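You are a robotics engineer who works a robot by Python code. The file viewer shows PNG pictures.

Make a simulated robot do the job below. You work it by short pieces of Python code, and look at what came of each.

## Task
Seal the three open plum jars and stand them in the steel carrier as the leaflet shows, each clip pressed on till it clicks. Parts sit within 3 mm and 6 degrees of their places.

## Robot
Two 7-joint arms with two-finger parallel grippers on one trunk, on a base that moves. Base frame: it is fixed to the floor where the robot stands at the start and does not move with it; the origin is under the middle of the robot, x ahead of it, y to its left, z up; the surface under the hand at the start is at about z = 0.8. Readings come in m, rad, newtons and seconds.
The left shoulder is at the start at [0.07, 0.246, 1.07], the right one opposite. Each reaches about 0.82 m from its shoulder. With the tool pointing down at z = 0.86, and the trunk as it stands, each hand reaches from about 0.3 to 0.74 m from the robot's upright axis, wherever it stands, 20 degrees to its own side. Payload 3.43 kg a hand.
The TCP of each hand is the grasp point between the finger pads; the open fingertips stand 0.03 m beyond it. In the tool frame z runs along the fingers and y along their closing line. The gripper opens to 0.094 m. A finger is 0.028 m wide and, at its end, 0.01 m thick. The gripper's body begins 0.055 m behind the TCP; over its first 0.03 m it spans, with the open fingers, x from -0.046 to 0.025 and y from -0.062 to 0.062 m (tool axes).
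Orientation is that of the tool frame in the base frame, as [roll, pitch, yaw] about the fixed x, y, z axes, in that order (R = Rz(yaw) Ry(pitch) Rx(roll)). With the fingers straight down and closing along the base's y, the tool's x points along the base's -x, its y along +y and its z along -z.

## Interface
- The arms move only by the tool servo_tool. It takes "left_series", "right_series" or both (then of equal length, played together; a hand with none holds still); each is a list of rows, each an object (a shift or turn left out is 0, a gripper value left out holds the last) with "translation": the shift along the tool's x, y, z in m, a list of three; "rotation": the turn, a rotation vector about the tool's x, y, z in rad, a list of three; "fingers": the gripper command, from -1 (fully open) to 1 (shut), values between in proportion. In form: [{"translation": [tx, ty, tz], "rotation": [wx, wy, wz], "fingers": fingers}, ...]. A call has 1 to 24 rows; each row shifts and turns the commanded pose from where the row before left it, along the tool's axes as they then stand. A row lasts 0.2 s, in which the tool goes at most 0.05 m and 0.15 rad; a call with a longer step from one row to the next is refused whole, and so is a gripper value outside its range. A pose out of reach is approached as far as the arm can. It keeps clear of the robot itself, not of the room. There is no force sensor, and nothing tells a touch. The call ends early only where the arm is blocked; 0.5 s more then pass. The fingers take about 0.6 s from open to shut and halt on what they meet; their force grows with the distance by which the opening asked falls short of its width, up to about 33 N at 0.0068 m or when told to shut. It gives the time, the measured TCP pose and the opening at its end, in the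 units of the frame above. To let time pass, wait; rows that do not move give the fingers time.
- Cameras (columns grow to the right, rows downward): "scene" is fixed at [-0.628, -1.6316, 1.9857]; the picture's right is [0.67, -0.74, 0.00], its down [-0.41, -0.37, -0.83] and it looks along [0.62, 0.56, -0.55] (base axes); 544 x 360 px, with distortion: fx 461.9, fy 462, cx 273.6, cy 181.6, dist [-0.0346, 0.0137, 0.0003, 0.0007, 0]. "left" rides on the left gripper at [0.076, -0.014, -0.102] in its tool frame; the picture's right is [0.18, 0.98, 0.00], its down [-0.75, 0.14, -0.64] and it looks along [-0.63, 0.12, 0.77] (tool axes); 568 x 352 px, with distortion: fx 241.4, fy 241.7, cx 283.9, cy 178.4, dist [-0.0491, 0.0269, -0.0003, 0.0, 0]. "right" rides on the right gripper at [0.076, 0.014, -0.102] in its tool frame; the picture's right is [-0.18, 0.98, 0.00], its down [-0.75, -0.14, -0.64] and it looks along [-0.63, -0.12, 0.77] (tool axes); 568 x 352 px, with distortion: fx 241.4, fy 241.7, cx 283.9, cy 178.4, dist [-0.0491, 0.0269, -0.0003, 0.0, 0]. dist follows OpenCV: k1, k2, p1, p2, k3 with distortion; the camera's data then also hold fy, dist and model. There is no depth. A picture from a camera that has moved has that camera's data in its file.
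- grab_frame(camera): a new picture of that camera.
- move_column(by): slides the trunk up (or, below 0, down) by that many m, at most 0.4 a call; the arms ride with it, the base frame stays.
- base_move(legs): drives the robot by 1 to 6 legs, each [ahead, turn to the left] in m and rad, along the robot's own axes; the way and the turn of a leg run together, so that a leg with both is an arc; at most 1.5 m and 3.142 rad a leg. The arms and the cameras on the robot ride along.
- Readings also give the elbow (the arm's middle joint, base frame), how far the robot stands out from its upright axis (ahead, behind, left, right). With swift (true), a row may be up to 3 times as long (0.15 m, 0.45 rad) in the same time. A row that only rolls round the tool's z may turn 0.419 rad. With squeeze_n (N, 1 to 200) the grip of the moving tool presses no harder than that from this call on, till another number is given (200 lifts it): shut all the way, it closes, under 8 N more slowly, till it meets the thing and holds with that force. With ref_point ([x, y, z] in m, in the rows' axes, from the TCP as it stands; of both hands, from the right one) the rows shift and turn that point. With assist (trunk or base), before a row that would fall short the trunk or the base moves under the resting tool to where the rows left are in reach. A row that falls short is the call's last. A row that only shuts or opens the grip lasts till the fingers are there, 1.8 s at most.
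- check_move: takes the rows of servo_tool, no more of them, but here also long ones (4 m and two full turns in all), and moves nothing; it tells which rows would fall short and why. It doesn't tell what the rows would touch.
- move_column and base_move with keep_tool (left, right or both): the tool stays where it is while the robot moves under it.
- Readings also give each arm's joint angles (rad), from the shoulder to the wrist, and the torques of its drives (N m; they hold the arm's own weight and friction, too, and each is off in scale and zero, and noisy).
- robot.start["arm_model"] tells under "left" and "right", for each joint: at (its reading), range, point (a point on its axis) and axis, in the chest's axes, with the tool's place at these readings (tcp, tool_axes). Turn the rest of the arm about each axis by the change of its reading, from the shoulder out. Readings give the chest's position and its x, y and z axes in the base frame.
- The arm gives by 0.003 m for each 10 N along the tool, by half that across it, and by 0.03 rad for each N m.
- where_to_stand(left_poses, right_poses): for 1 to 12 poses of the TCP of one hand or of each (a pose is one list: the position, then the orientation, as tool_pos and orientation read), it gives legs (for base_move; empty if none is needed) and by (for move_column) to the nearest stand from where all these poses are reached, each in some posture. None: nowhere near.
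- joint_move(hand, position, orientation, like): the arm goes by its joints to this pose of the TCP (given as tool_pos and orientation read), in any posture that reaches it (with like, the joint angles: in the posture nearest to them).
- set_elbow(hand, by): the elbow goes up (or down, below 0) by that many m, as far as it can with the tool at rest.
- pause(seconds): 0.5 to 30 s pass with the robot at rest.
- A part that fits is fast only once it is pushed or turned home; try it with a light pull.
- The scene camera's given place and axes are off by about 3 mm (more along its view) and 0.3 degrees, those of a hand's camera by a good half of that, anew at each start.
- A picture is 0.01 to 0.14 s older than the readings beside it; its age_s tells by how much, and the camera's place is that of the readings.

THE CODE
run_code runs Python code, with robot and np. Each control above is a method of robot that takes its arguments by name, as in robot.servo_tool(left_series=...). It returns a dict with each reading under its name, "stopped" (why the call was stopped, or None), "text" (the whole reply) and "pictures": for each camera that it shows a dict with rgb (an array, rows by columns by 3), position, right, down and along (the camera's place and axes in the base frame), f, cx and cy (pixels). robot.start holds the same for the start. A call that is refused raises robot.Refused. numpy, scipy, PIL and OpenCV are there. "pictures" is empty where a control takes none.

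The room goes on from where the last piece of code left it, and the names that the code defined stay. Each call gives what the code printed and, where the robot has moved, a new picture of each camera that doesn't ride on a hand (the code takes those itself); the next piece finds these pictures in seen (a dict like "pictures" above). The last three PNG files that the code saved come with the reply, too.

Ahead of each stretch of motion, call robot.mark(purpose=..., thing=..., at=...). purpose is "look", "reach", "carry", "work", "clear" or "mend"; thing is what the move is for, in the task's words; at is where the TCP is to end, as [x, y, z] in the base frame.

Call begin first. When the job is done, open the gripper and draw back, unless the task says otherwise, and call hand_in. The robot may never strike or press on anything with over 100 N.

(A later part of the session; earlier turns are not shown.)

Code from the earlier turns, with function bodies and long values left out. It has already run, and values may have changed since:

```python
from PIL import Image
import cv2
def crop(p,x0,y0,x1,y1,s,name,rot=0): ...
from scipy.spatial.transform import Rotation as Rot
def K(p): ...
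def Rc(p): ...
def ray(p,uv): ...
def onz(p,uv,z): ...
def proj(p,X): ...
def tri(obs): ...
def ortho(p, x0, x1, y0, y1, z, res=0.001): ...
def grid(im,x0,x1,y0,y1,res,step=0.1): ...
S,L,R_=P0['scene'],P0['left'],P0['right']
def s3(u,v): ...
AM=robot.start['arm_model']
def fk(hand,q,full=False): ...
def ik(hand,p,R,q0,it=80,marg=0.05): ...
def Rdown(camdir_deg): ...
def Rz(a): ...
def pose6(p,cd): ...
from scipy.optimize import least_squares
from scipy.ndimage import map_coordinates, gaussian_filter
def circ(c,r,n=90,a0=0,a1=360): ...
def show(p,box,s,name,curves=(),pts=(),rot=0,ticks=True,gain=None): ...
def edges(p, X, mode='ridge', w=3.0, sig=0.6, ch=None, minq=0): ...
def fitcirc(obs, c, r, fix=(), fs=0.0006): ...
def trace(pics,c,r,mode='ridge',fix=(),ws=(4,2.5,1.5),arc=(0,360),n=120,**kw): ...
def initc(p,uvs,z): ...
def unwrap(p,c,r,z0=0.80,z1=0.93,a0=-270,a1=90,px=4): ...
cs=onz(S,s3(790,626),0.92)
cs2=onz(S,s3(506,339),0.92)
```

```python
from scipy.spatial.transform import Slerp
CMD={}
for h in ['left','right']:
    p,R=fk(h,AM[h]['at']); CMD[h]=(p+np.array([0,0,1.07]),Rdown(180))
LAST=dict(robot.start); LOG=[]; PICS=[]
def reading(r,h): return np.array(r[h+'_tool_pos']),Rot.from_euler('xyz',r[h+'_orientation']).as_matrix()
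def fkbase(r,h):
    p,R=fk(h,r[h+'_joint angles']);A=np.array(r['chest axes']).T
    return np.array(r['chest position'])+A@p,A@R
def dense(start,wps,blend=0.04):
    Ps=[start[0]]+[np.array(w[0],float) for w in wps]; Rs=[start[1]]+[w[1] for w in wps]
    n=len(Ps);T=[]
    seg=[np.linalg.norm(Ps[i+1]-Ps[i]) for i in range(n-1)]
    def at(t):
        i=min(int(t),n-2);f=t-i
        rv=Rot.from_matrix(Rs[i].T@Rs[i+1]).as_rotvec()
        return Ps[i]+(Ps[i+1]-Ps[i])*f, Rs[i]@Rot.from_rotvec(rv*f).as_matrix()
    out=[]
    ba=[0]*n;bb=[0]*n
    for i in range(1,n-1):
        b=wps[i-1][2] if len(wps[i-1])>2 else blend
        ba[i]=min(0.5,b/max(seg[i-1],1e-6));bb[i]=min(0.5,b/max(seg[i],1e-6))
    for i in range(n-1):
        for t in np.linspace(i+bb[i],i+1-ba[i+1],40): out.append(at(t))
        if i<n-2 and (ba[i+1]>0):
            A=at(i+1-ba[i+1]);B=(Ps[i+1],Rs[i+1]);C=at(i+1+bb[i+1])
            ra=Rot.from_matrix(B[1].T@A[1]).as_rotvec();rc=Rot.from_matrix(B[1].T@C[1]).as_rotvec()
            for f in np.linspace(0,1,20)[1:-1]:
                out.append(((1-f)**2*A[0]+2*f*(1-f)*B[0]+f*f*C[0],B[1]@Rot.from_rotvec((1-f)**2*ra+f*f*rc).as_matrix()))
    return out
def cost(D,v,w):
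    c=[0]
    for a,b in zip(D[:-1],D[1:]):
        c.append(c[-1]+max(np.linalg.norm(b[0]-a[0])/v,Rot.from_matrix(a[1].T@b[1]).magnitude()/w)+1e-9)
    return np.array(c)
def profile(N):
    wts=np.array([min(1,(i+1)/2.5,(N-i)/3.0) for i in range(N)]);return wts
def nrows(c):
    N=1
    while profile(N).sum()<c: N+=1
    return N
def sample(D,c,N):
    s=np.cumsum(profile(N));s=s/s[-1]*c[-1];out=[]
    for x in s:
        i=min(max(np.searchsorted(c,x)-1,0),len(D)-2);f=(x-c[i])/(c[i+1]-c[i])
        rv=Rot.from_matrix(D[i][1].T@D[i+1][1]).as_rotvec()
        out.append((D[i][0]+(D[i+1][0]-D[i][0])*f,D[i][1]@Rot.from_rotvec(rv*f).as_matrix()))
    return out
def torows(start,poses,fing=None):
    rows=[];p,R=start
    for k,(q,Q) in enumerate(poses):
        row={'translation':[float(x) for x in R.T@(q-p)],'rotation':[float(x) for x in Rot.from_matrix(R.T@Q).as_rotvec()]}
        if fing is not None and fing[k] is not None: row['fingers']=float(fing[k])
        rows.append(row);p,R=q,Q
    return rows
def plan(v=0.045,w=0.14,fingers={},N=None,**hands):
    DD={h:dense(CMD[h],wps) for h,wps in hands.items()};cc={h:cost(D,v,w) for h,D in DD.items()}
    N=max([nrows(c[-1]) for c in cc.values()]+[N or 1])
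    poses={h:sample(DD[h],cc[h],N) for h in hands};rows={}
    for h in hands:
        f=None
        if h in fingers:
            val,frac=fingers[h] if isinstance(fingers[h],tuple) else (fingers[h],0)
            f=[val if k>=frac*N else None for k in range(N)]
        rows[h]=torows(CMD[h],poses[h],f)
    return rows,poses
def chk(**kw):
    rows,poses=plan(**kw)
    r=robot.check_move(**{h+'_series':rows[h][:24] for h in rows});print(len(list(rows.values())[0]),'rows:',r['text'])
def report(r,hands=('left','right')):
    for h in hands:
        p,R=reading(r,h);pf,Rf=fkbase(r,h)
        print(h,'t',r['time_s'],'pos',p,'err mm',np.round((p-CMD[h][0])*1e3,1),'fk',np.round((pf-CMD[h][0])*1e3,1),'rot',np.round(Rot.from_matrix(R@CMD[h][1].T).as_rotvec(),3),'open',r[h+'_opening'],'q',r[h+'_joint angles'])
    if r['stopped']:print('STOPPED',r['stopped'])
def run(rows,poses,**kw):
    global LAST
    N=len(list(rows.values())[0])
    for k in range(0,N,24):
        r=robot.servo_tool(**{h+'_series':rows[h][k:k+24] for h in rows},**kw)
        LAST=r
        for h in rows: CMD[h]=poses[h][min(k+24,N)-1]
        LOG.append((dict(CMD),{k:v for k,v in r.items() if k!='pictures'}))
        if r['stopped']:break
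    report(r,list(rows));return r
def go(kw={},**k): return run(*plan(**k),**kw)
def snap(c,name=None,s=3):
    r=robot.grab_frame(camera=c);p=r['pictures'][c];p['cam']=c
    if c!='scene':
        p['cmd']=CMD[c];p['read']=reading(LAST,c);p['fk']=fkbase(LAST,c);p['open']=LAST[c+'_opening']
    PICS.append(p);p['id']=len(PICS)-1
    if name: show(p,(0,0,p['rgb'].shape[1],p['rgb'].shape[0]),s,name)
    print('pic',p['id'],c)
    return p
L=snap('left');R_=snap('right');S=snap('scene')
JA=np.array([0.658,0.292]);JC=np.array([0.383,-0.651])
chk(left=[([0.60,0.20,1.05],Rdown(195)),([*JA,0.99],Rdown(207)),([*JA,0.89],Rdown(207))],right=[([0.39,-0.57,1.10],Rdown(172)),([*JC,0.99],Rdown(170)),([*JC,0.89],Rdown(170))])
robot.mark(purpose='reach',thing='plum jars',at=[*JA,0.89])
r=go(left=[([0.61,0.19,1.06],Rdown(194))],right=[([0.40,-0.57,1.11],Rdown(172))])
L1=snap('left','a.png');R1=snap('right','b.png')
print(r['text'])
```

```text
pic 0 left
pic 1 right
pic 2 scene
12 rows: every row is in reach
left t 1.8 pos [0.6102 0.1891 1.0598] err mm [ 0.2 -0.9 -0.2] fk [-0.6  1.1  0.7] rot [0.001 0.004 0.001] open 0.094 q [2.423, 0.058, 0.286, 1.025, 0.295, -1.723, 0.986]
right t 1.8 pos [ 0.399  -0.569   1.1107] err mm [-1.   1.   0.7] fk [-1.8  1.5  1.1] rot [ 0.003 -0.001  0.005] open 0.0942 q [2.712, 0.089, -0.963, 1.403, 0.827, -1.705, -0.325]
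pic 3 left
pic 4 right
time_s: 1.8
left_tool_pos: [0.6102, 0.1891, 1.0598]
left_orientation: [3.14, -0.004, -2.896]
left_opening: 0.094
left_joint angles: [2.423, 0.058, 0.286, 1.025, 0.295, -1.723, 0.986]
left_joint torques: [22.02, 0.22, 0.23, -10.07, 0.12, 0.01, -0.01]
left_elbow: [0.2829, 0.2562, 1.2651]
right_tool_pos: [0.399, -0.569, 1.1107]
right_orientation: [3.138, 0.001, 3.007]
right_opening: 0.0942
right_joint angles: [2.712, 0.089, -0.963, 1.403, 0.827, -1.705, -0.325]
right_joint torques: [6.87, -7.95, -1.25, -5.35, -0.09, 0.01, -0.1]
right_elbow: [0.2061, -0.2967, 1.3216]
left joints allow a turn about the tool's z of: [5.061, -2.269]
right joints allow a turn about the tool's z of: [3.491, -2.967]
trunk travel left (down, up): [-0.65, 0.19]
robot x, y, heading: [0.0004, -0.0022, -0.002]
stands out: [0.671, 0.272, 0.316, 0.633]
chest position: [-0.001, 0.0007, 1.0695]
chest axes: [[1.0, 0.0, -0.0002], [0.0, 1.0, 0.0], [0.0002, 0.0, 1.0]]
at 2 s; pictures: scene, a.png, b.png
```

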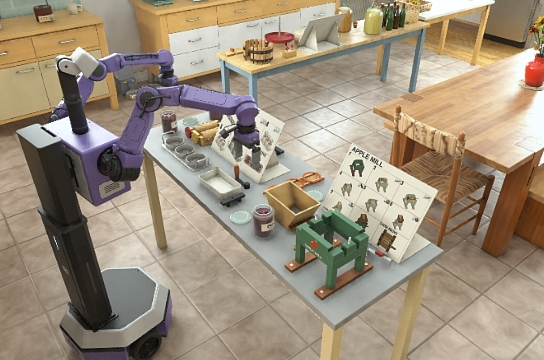

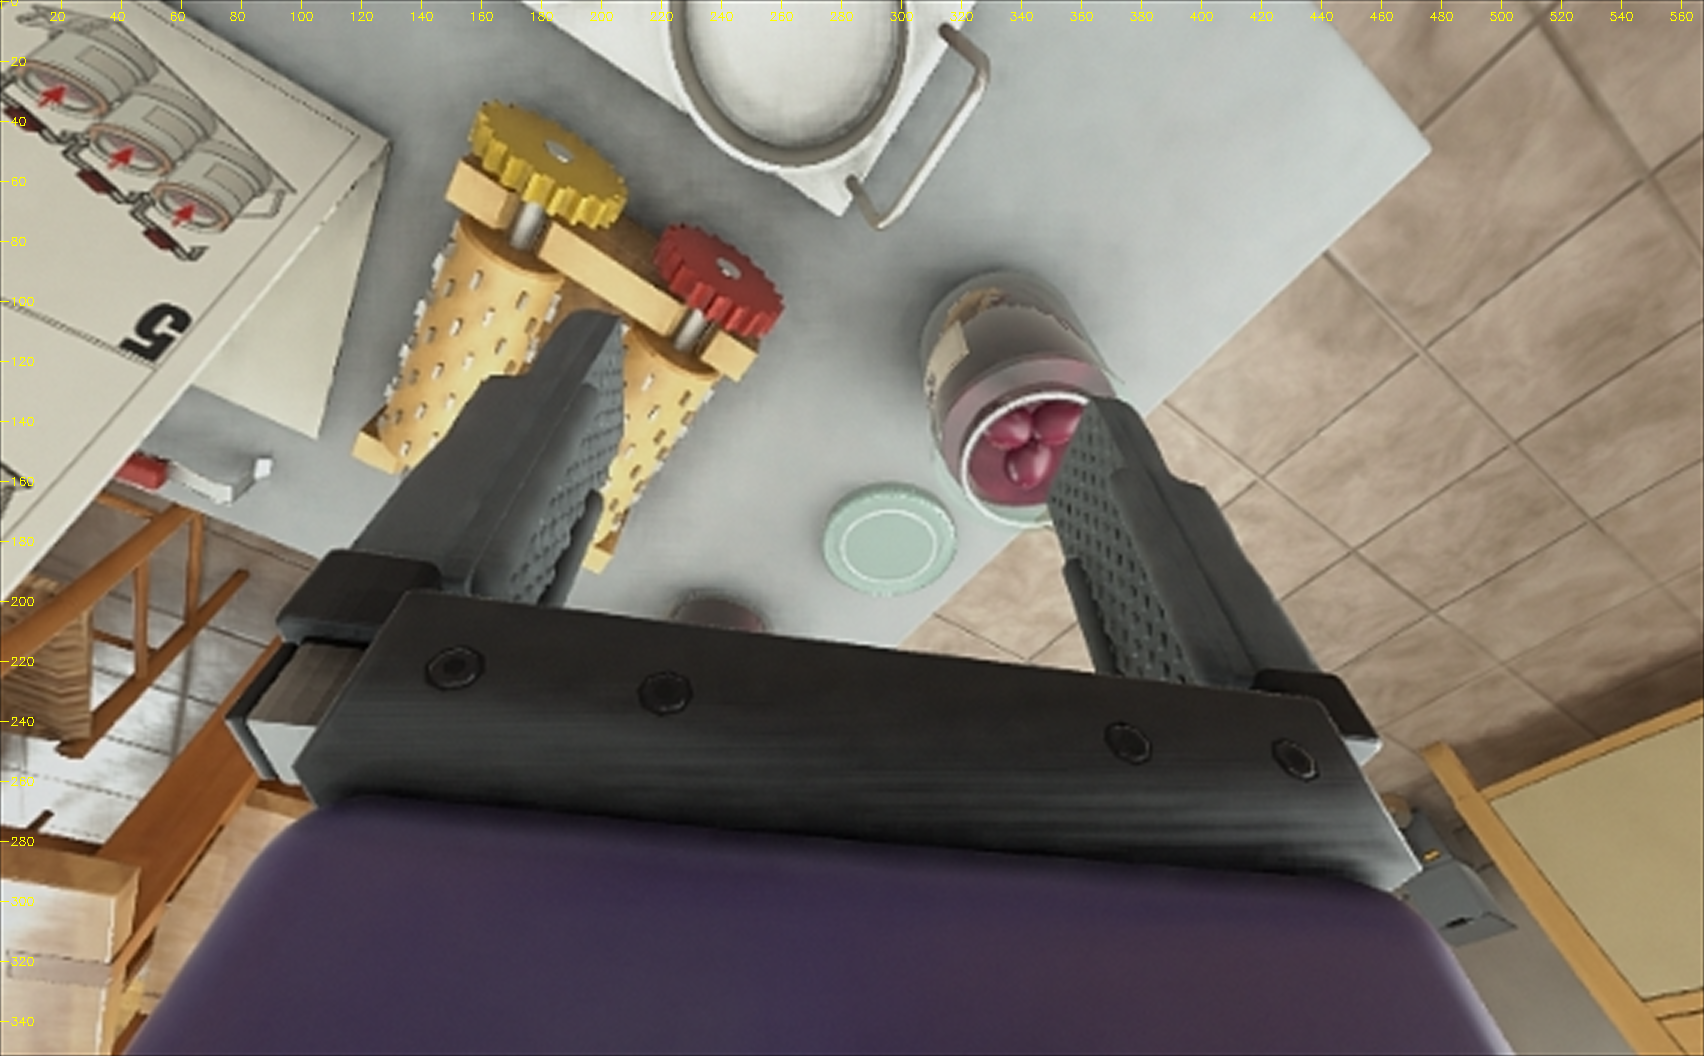

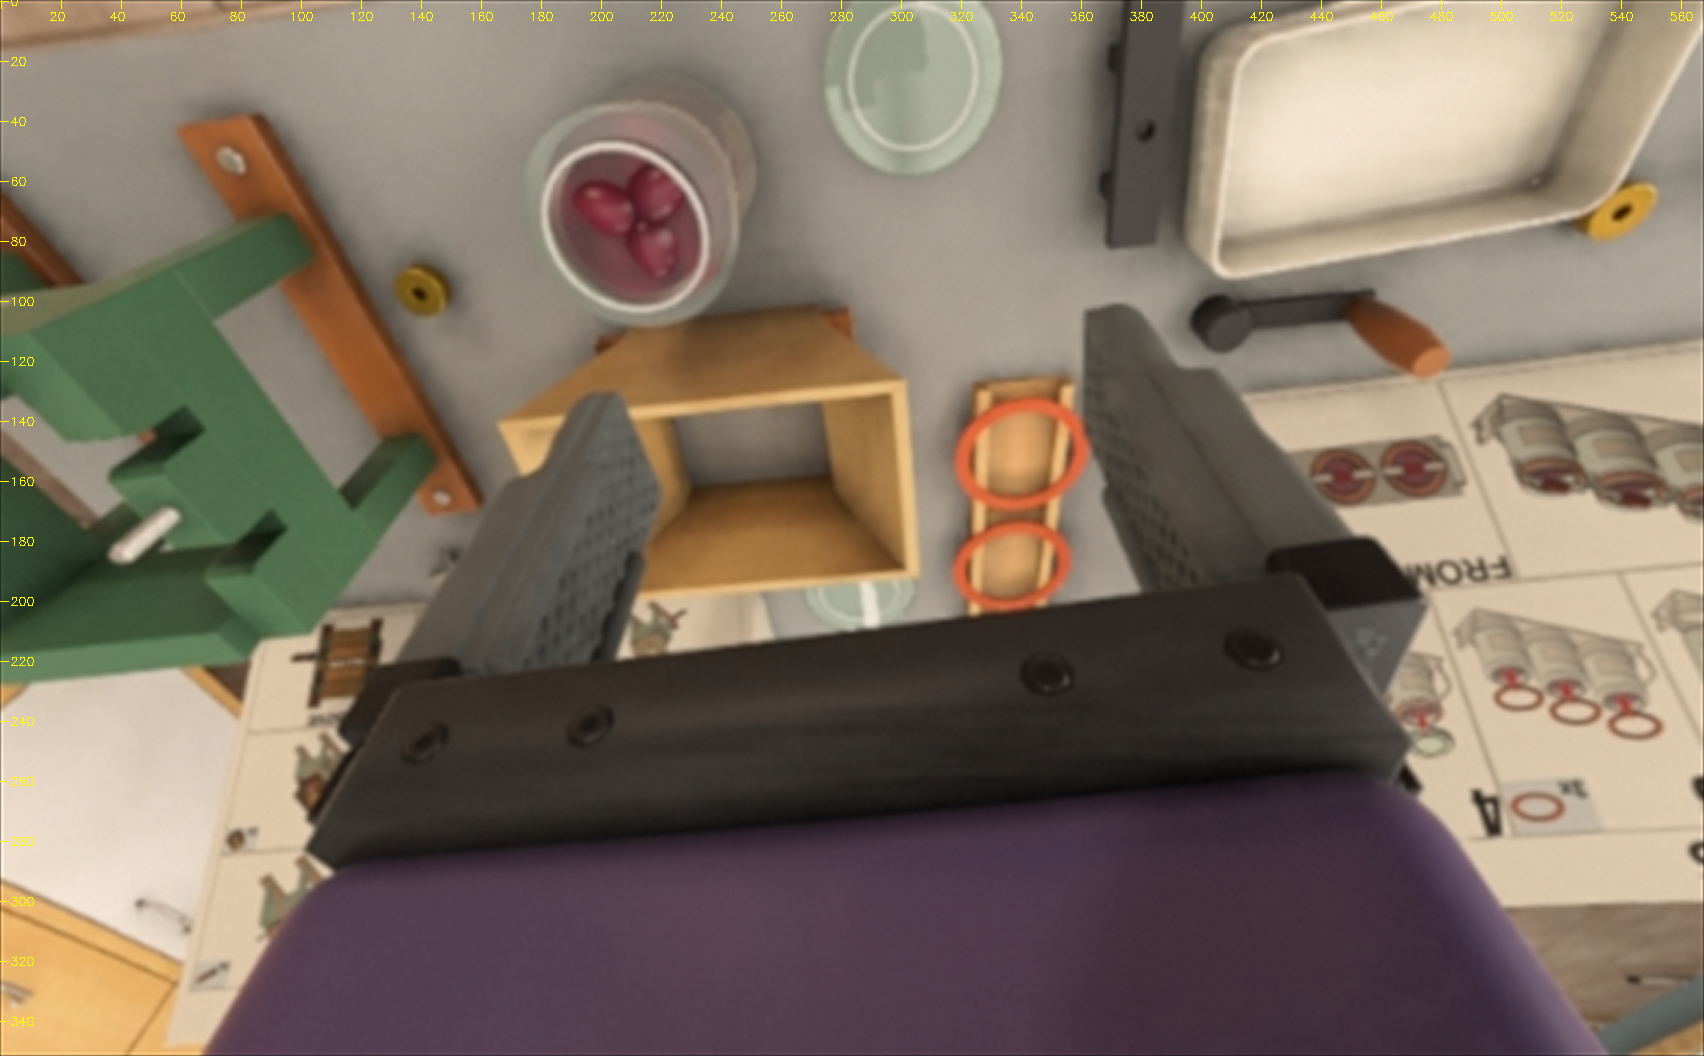

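```python
MOUNT={'left':np.array([0.076,-0.014,-0.102]),'right':np.array([0.076,0.014,-0.102])}
def camcheck(p):
    for k in ['cmd','read','fk']:
        t,R=p[k];print(p['id'],k,np.round(R.T@(p['position']-t)*1e3,1),np.round(R.T@np.array(p['along']),4),np.round(R.T@np.array(p['right']),4))
for p in [L,L1,R_,R1]:camcheck(p)
print('A',trace([L,L1],[0.6577,0.2919,0.92],0.0313,ws=(3,2,1.5),arc=[(0,360),(140,380)])[:2])
print('C',trace([R_,R1],[0.3828,-0.6511,0.92],0.0313,ws=(3,2,1.5))[:2])
print('clip3',onz(L1,(47,156),0.84),onz(L1,(88,155),0.81),onz(L1,(77,165),0.835))
print('lid3',onz(L1,(296,181.5),0.818))
show(L1,(0,0,130,180),8,'a.png',rot=180,ticks=False)
show(R1,(420,120,568,300),8,'b.png',rot=180,ticks=False)
```

```text
0 cmd [  76.1  -13.8 -101.8] [-0.6323  0.1184  0.7656] [0.185  0.9828 0.0008]
0 read [  77.5  -12.9 -101.4] [-0.6324  0.1176  0.7657] [0.1844 0.9829 0.0014]
0 fk [  75.   -14.3 -102.9] [-0.6331  0.1175  0.7651] [0.1853 0.9827 0.0024]
3 cmd [  74.   -15.3 -102.4] [-0.6289  0.1186  0.7685] [ 0.1842  0.9829 -0.001 ]
3 read [  74.4  -14.1 -102.3] [-0.6321  0.1166  0.7662] [0.183  0.9831 0.0013]
3 fk [  73.8  -16.3 -101.6] [-0.6306  0.1174  0.7673] [0.1847 0.9828 0.0013]
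1 cmd [  76.    15.  -100.6] [-0.631  -0.1188  0.7666] [-0.183   0.9832  0.0018]
1 read [  75.5   14.7 -101.2] [-0.6317 -0.1196  0.7659] [-0.1836  0.9831  0.0022]
1 fk [  75.1   14.1 -100.4] [-0.6297 -0.1186  0.7677] [-0.1838  0.9831  0.0012]
4 cmd [  77.6   15.  -100.1] [-0.6329 -0.1137  0.7658] [-0.1795  0.9838 -0.0024]
4 read [ 76.3  14.9 -99.4] [-0.6315 -0.1197  0.766 ] [-0.1845  0.9828  0.0013]
4 fk [ 75.2  14.2 -99.3] [-0.6298 -0.1174  0.7678] [-0.1838  0.983  -0.0006]
A (array([0.6633, 0.3006, 0.9106, 0.0326]), np.float64(0.000440370778937188))
C (array([ 0.384 , -0.6594,  0.9105,  0.0321]), np.float64(0.0001395952247039596))
clip3 [ 0.9045 -0.105   0.84  ] [ 0.905 -0.062  0.81 ] [ 0.9106 -0.0652  0.835 ]
lid3 [0.7999 0.3009 0.818 ]
at 2 s; pictures: a.png, b.png
```

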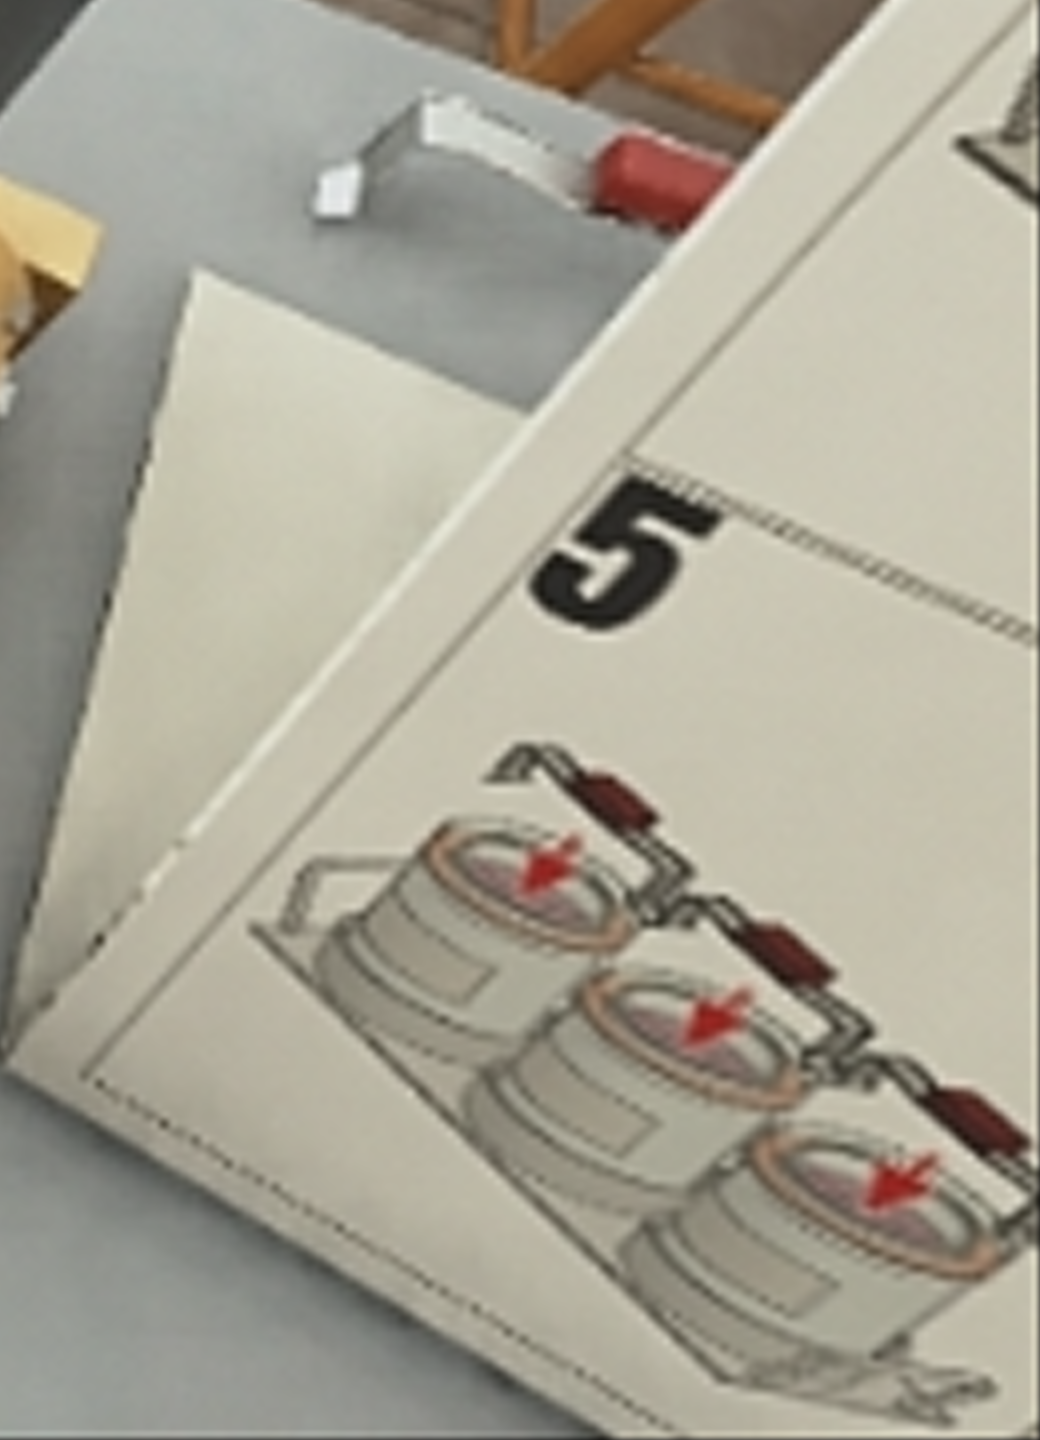

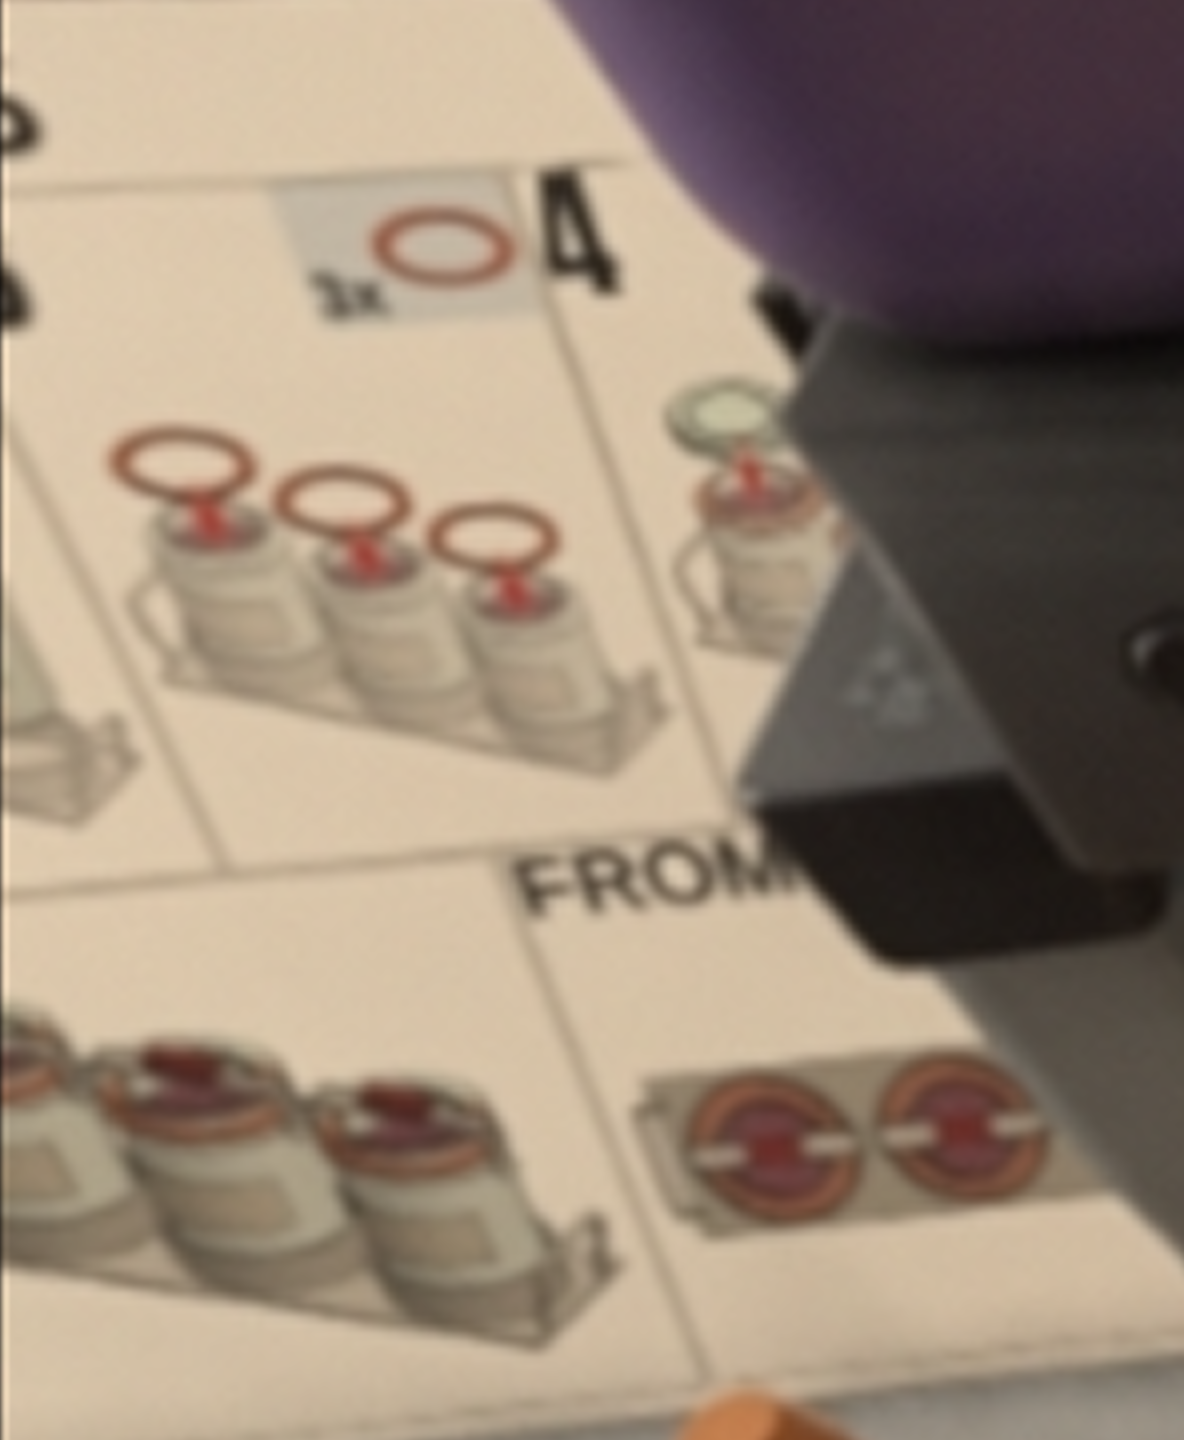

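```python
JA=np.array([0.6633,0.3006]);JC=np.array([0.384,-0.6594])
r=go(left=[([JA[0]-0.005,JA[1]-0.01,1.01],Rdown(205)),([*JA,0.965],Rdown(207))],right=[([JC[0],JC[1]+0.005,1.02],Rdown(170)),([*JC,0.965],Rdown(170))])
L2=snap('left');R2=snap('right')
for p in [L2,R2]:camcheck(p)
xa,e,oa=trace([L2],[*JA,0.9105],0.0322,ws=(8,4,2),fix='z');print(xa,e)
xc,e,oc=trace([R2],[*JC,0.9105],0.0322,ws=(8,4,2),fix='z');print(xc,e)
show(L2,(0,0,568,352),3,'a.png',[circ([*JA,0.9105],0.0322),circ([*JA,0.895],0.041),circ([*JA,0.80],0.039)])
show(R2,(0,0,568,352),3,'b.png',[circ([*JC,0.9105],0.0322),circ([*JC,0.895],0.041),circ([*JC,0.80],0.039)])
```

```text
left t 3.6 pos [0.6618 0.3007 0.9639] err mm [-1.5  0.1 -1.1] fk [-2.2  0.6 -0.8] rot [-0.002 -0.001 -0.001] open 0.094 q [2.121, 0.169, 0.161, 0.77, 0.258, -1.63, 0.946]
right t 3.6 pos [ 0.3849 -0.6607  0.9635] err mm [ 0.9 -1.3 -1.5] fk [-0.8 -0.3 -1.1] rot [-0.     0.001  0.002] open 0.0942 q [2.485, 0.384, -0.965, 1.34, 0.752, -1.358, -0.576]
pic 5 left
pic 6 right
5 cmd [  75.6  -13.1 -101.3] [-0.6304  0.1166  0.7675] [0.1831 0.9831 0.001 ]
5 read [  74.3  -14.2 -102.4] [-0.6304  0.119   0.7672] [ 0.1838  0.983  -0.0015]
5 fk [  73.9  -14.8 -102.1] [-0.6304  0.118   0.7673] [0.1852 0.9827 0.0009]
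6 cmd [  75.3   14.1 -100.2] [-0.6296 -0.1203  0.7676] [-0.1849  0.9827  0.0024]
6 read [  76.5   15.4 -101.6] [-0.6301 -0.1211  0.767 ] [-0.1868  0.9824  0.0016]
6 fk [  74.9   14.4 -101.1] [-0.6318 -0.1187  0.766 ] [-0.1861  0.9825 -0.0013]
[0.6633 0.3025 0.9105 0.0331] 0.0005100503924645103
[ 0.3846 -0.6603  0.9105  0.0321] 7.720574020199031e-05
at 4 s; pictures: scene, a.png, b.png
```

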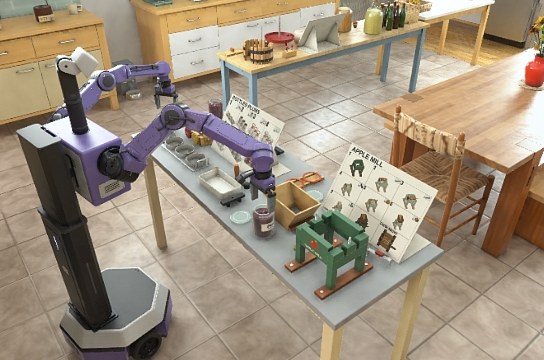

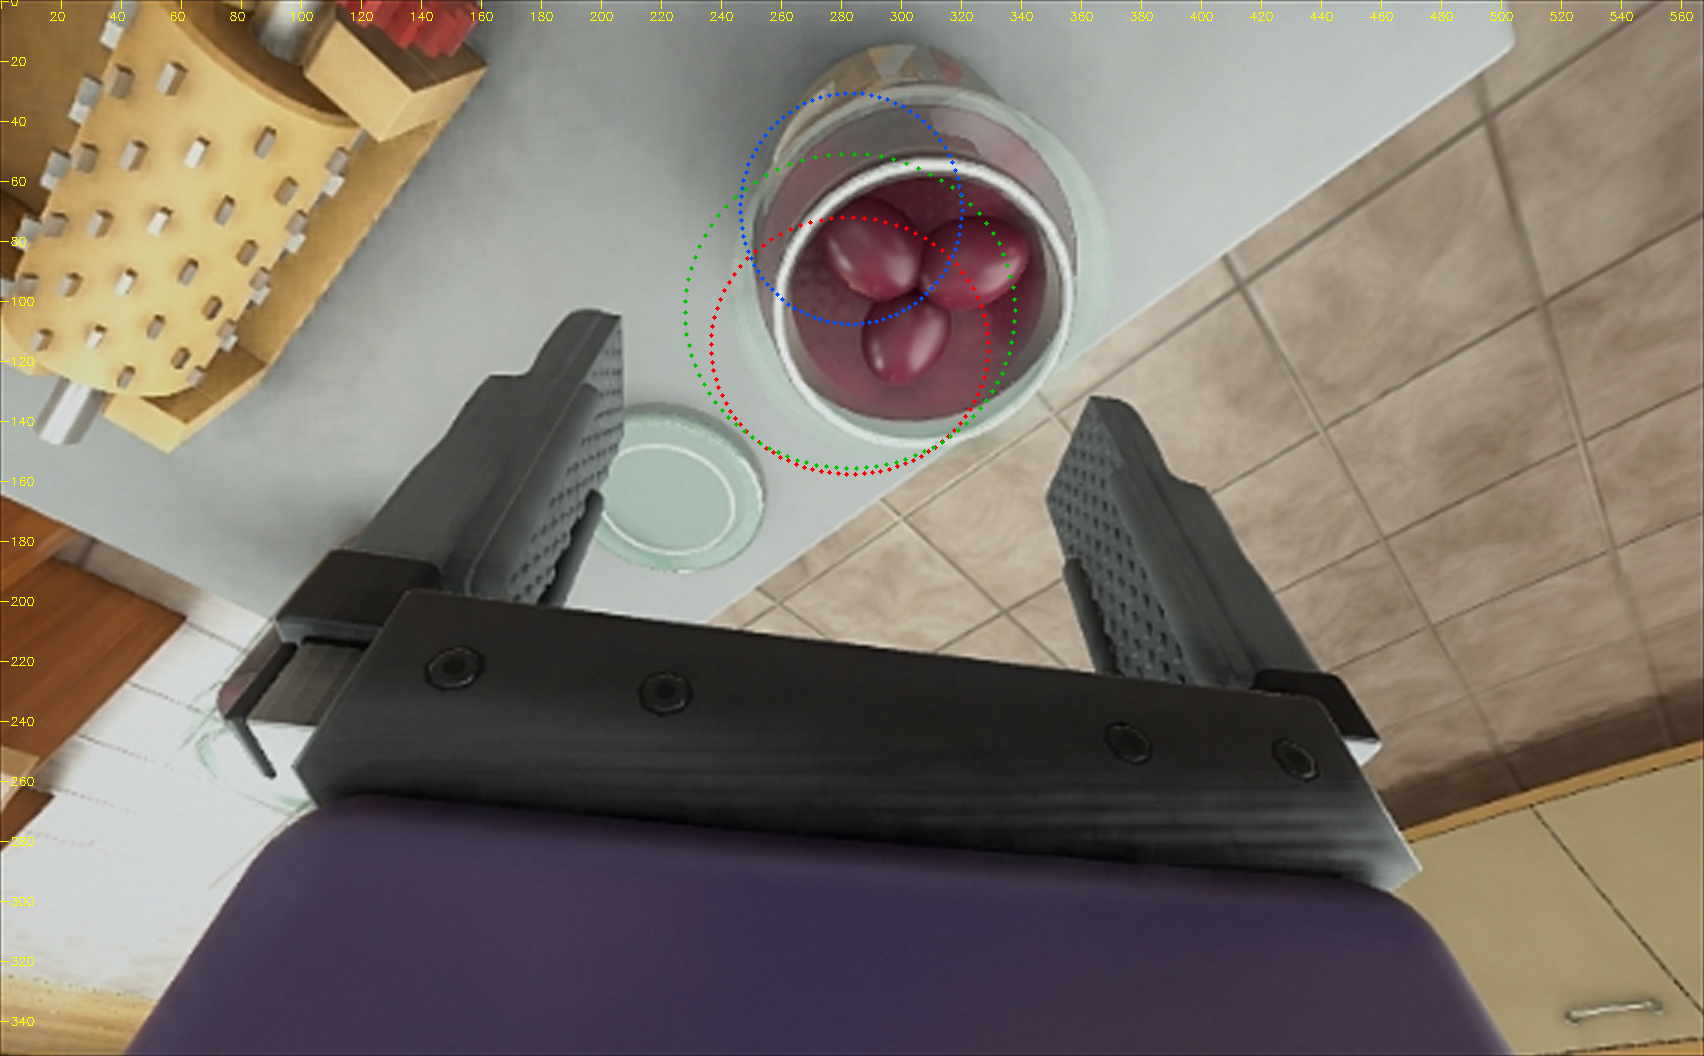

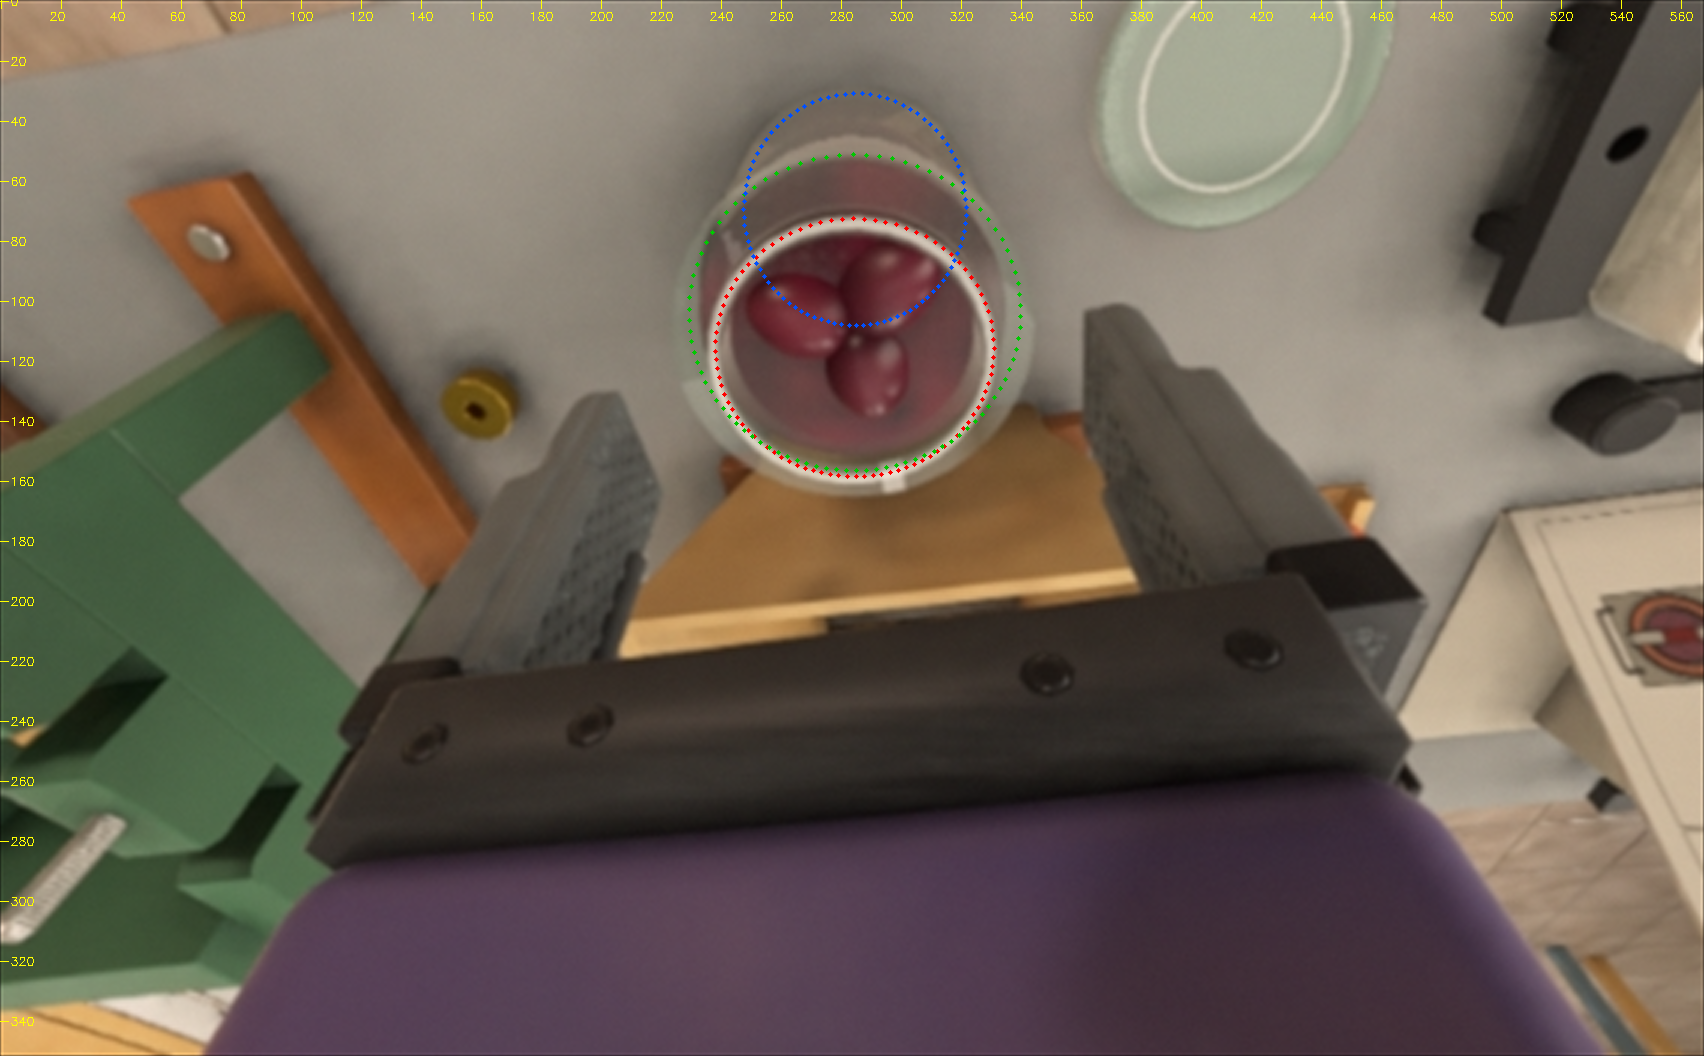

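```python
L2b=snap('left')
c,r=initc(L2,[(259,105),(310,54.5),(355,100),(305,147),(275,69)],0.9105)
print('L2',trace([L2],c,r,ws=(3,2),fix='z')[:2],L2['age_s'])
print('L2b',trace([L2b],c,r,ws=(3,2),fix='z')[:2],L2b['age_s'])
c,r=initc(L1,[(321,157),(352,131.5),(340,174),(330,139),(326,168)],0.9105);print('L1',c,r)
for p in (L,L1,L2):print(p['position'],p['along'])
print('lid L1',initc(L1,[(280,181),(296,169.5),(312,181),(296,193.5)],0.815))
print('lid L2',initc(L2,[(218,147.5),(245,167),(226,184),(205,175)],0.815))
print('table corner',onz(L,s3(1704,48),0.8),onz(L1,(477,49.5),0.8),onz(L2,(505,13),0.8))
show(L1,(280,70,400,190),10,'a.png',[circ([*JA,0.9105],0.0322),circ([*JA,0.80],0.039)])
S2=snap('scene')
Image.fromarray(np.hstack([show(S,(150,95,215,150),12,None),show(S2,(150,95,215,150),12,None)])).save('b.png')
```

```text
pic 7 left
L2 (array([0.6455, 0.308 , 0.9105, 0.0325]), np.float64(0.00018207765476911317)) 0.037
L2b (array([0.6459, 0.3072, 0.9105, 0.0321]), np.float64(0.0005843874668496375)) 0.027
L1 [0.6638 0.3001 0.9105] 0.032071001131240014
[0.5244 0.0494 1.1816] [ 0.6323  0.1184 -0.7656]
[0.5419 0.1573 1.1624] [ 0.5815  0.2672 -0.7685]
[0.6019 0.2546 1.0663] [ 0.5088  0.3901 -0.7675]
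lid L1 (array([0.8033, 0.3026, 0.815 ]), np.float64(0.030140400353856206))
lid L2 (array([0.8019, 0.3067, 0.815 ]), np.float64(0.029638622576003037))
table corner [0.4955 0.4241 0.8   ] [0.4964 0.4289 0.8   ] [0.4962 0.4307 0.8   ]
pic 8 scene
at 4 s; pictures: a.png, b.png
```

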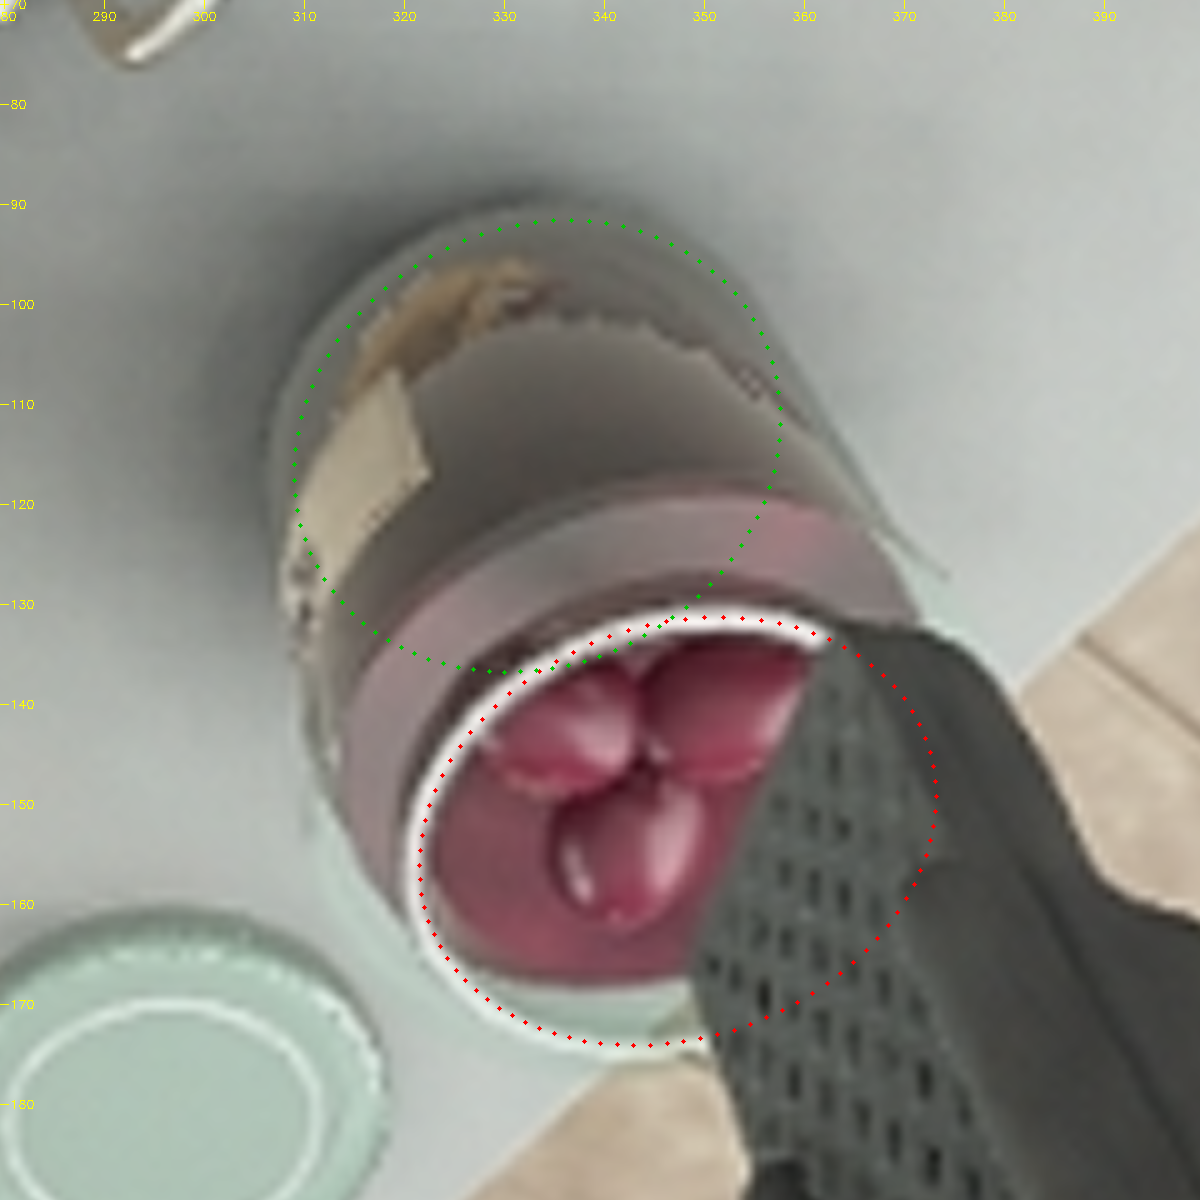

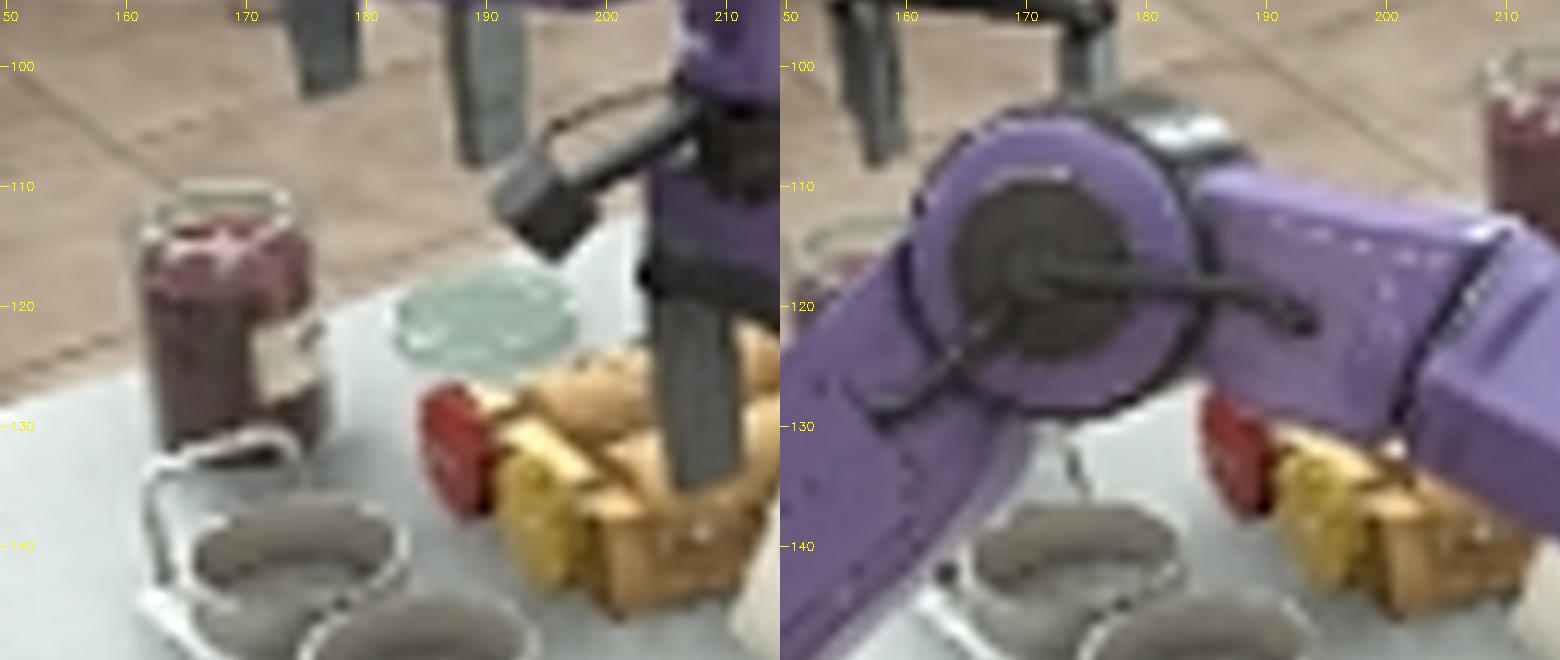

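```python
L2c=snap('left');S3=snap('scene')
cs=[circ([*JA,0.9105],0.0322,30),circ([0.6455,0.308,0.9105],0.0322,30)]
Image.fromarray(np.hstack([show(S,(140,90,205,150),12,None,cs),show(S3,(140,90,205,150),12,None,cs)])).save('b.png')
show(L2c,(0,0,568,352),3,'a.png',cs)
show(L2b,(0,0,568,352),3,'c.png',cs)
print(robot.grab_frame(camera='left').keys())
```

```text
pic 9 left
pic 10 scene
dict_keys(['stopped', 'text', 'taken', 'pictures'])
at 4 s; pictures: b.png, a.png, c.png
```

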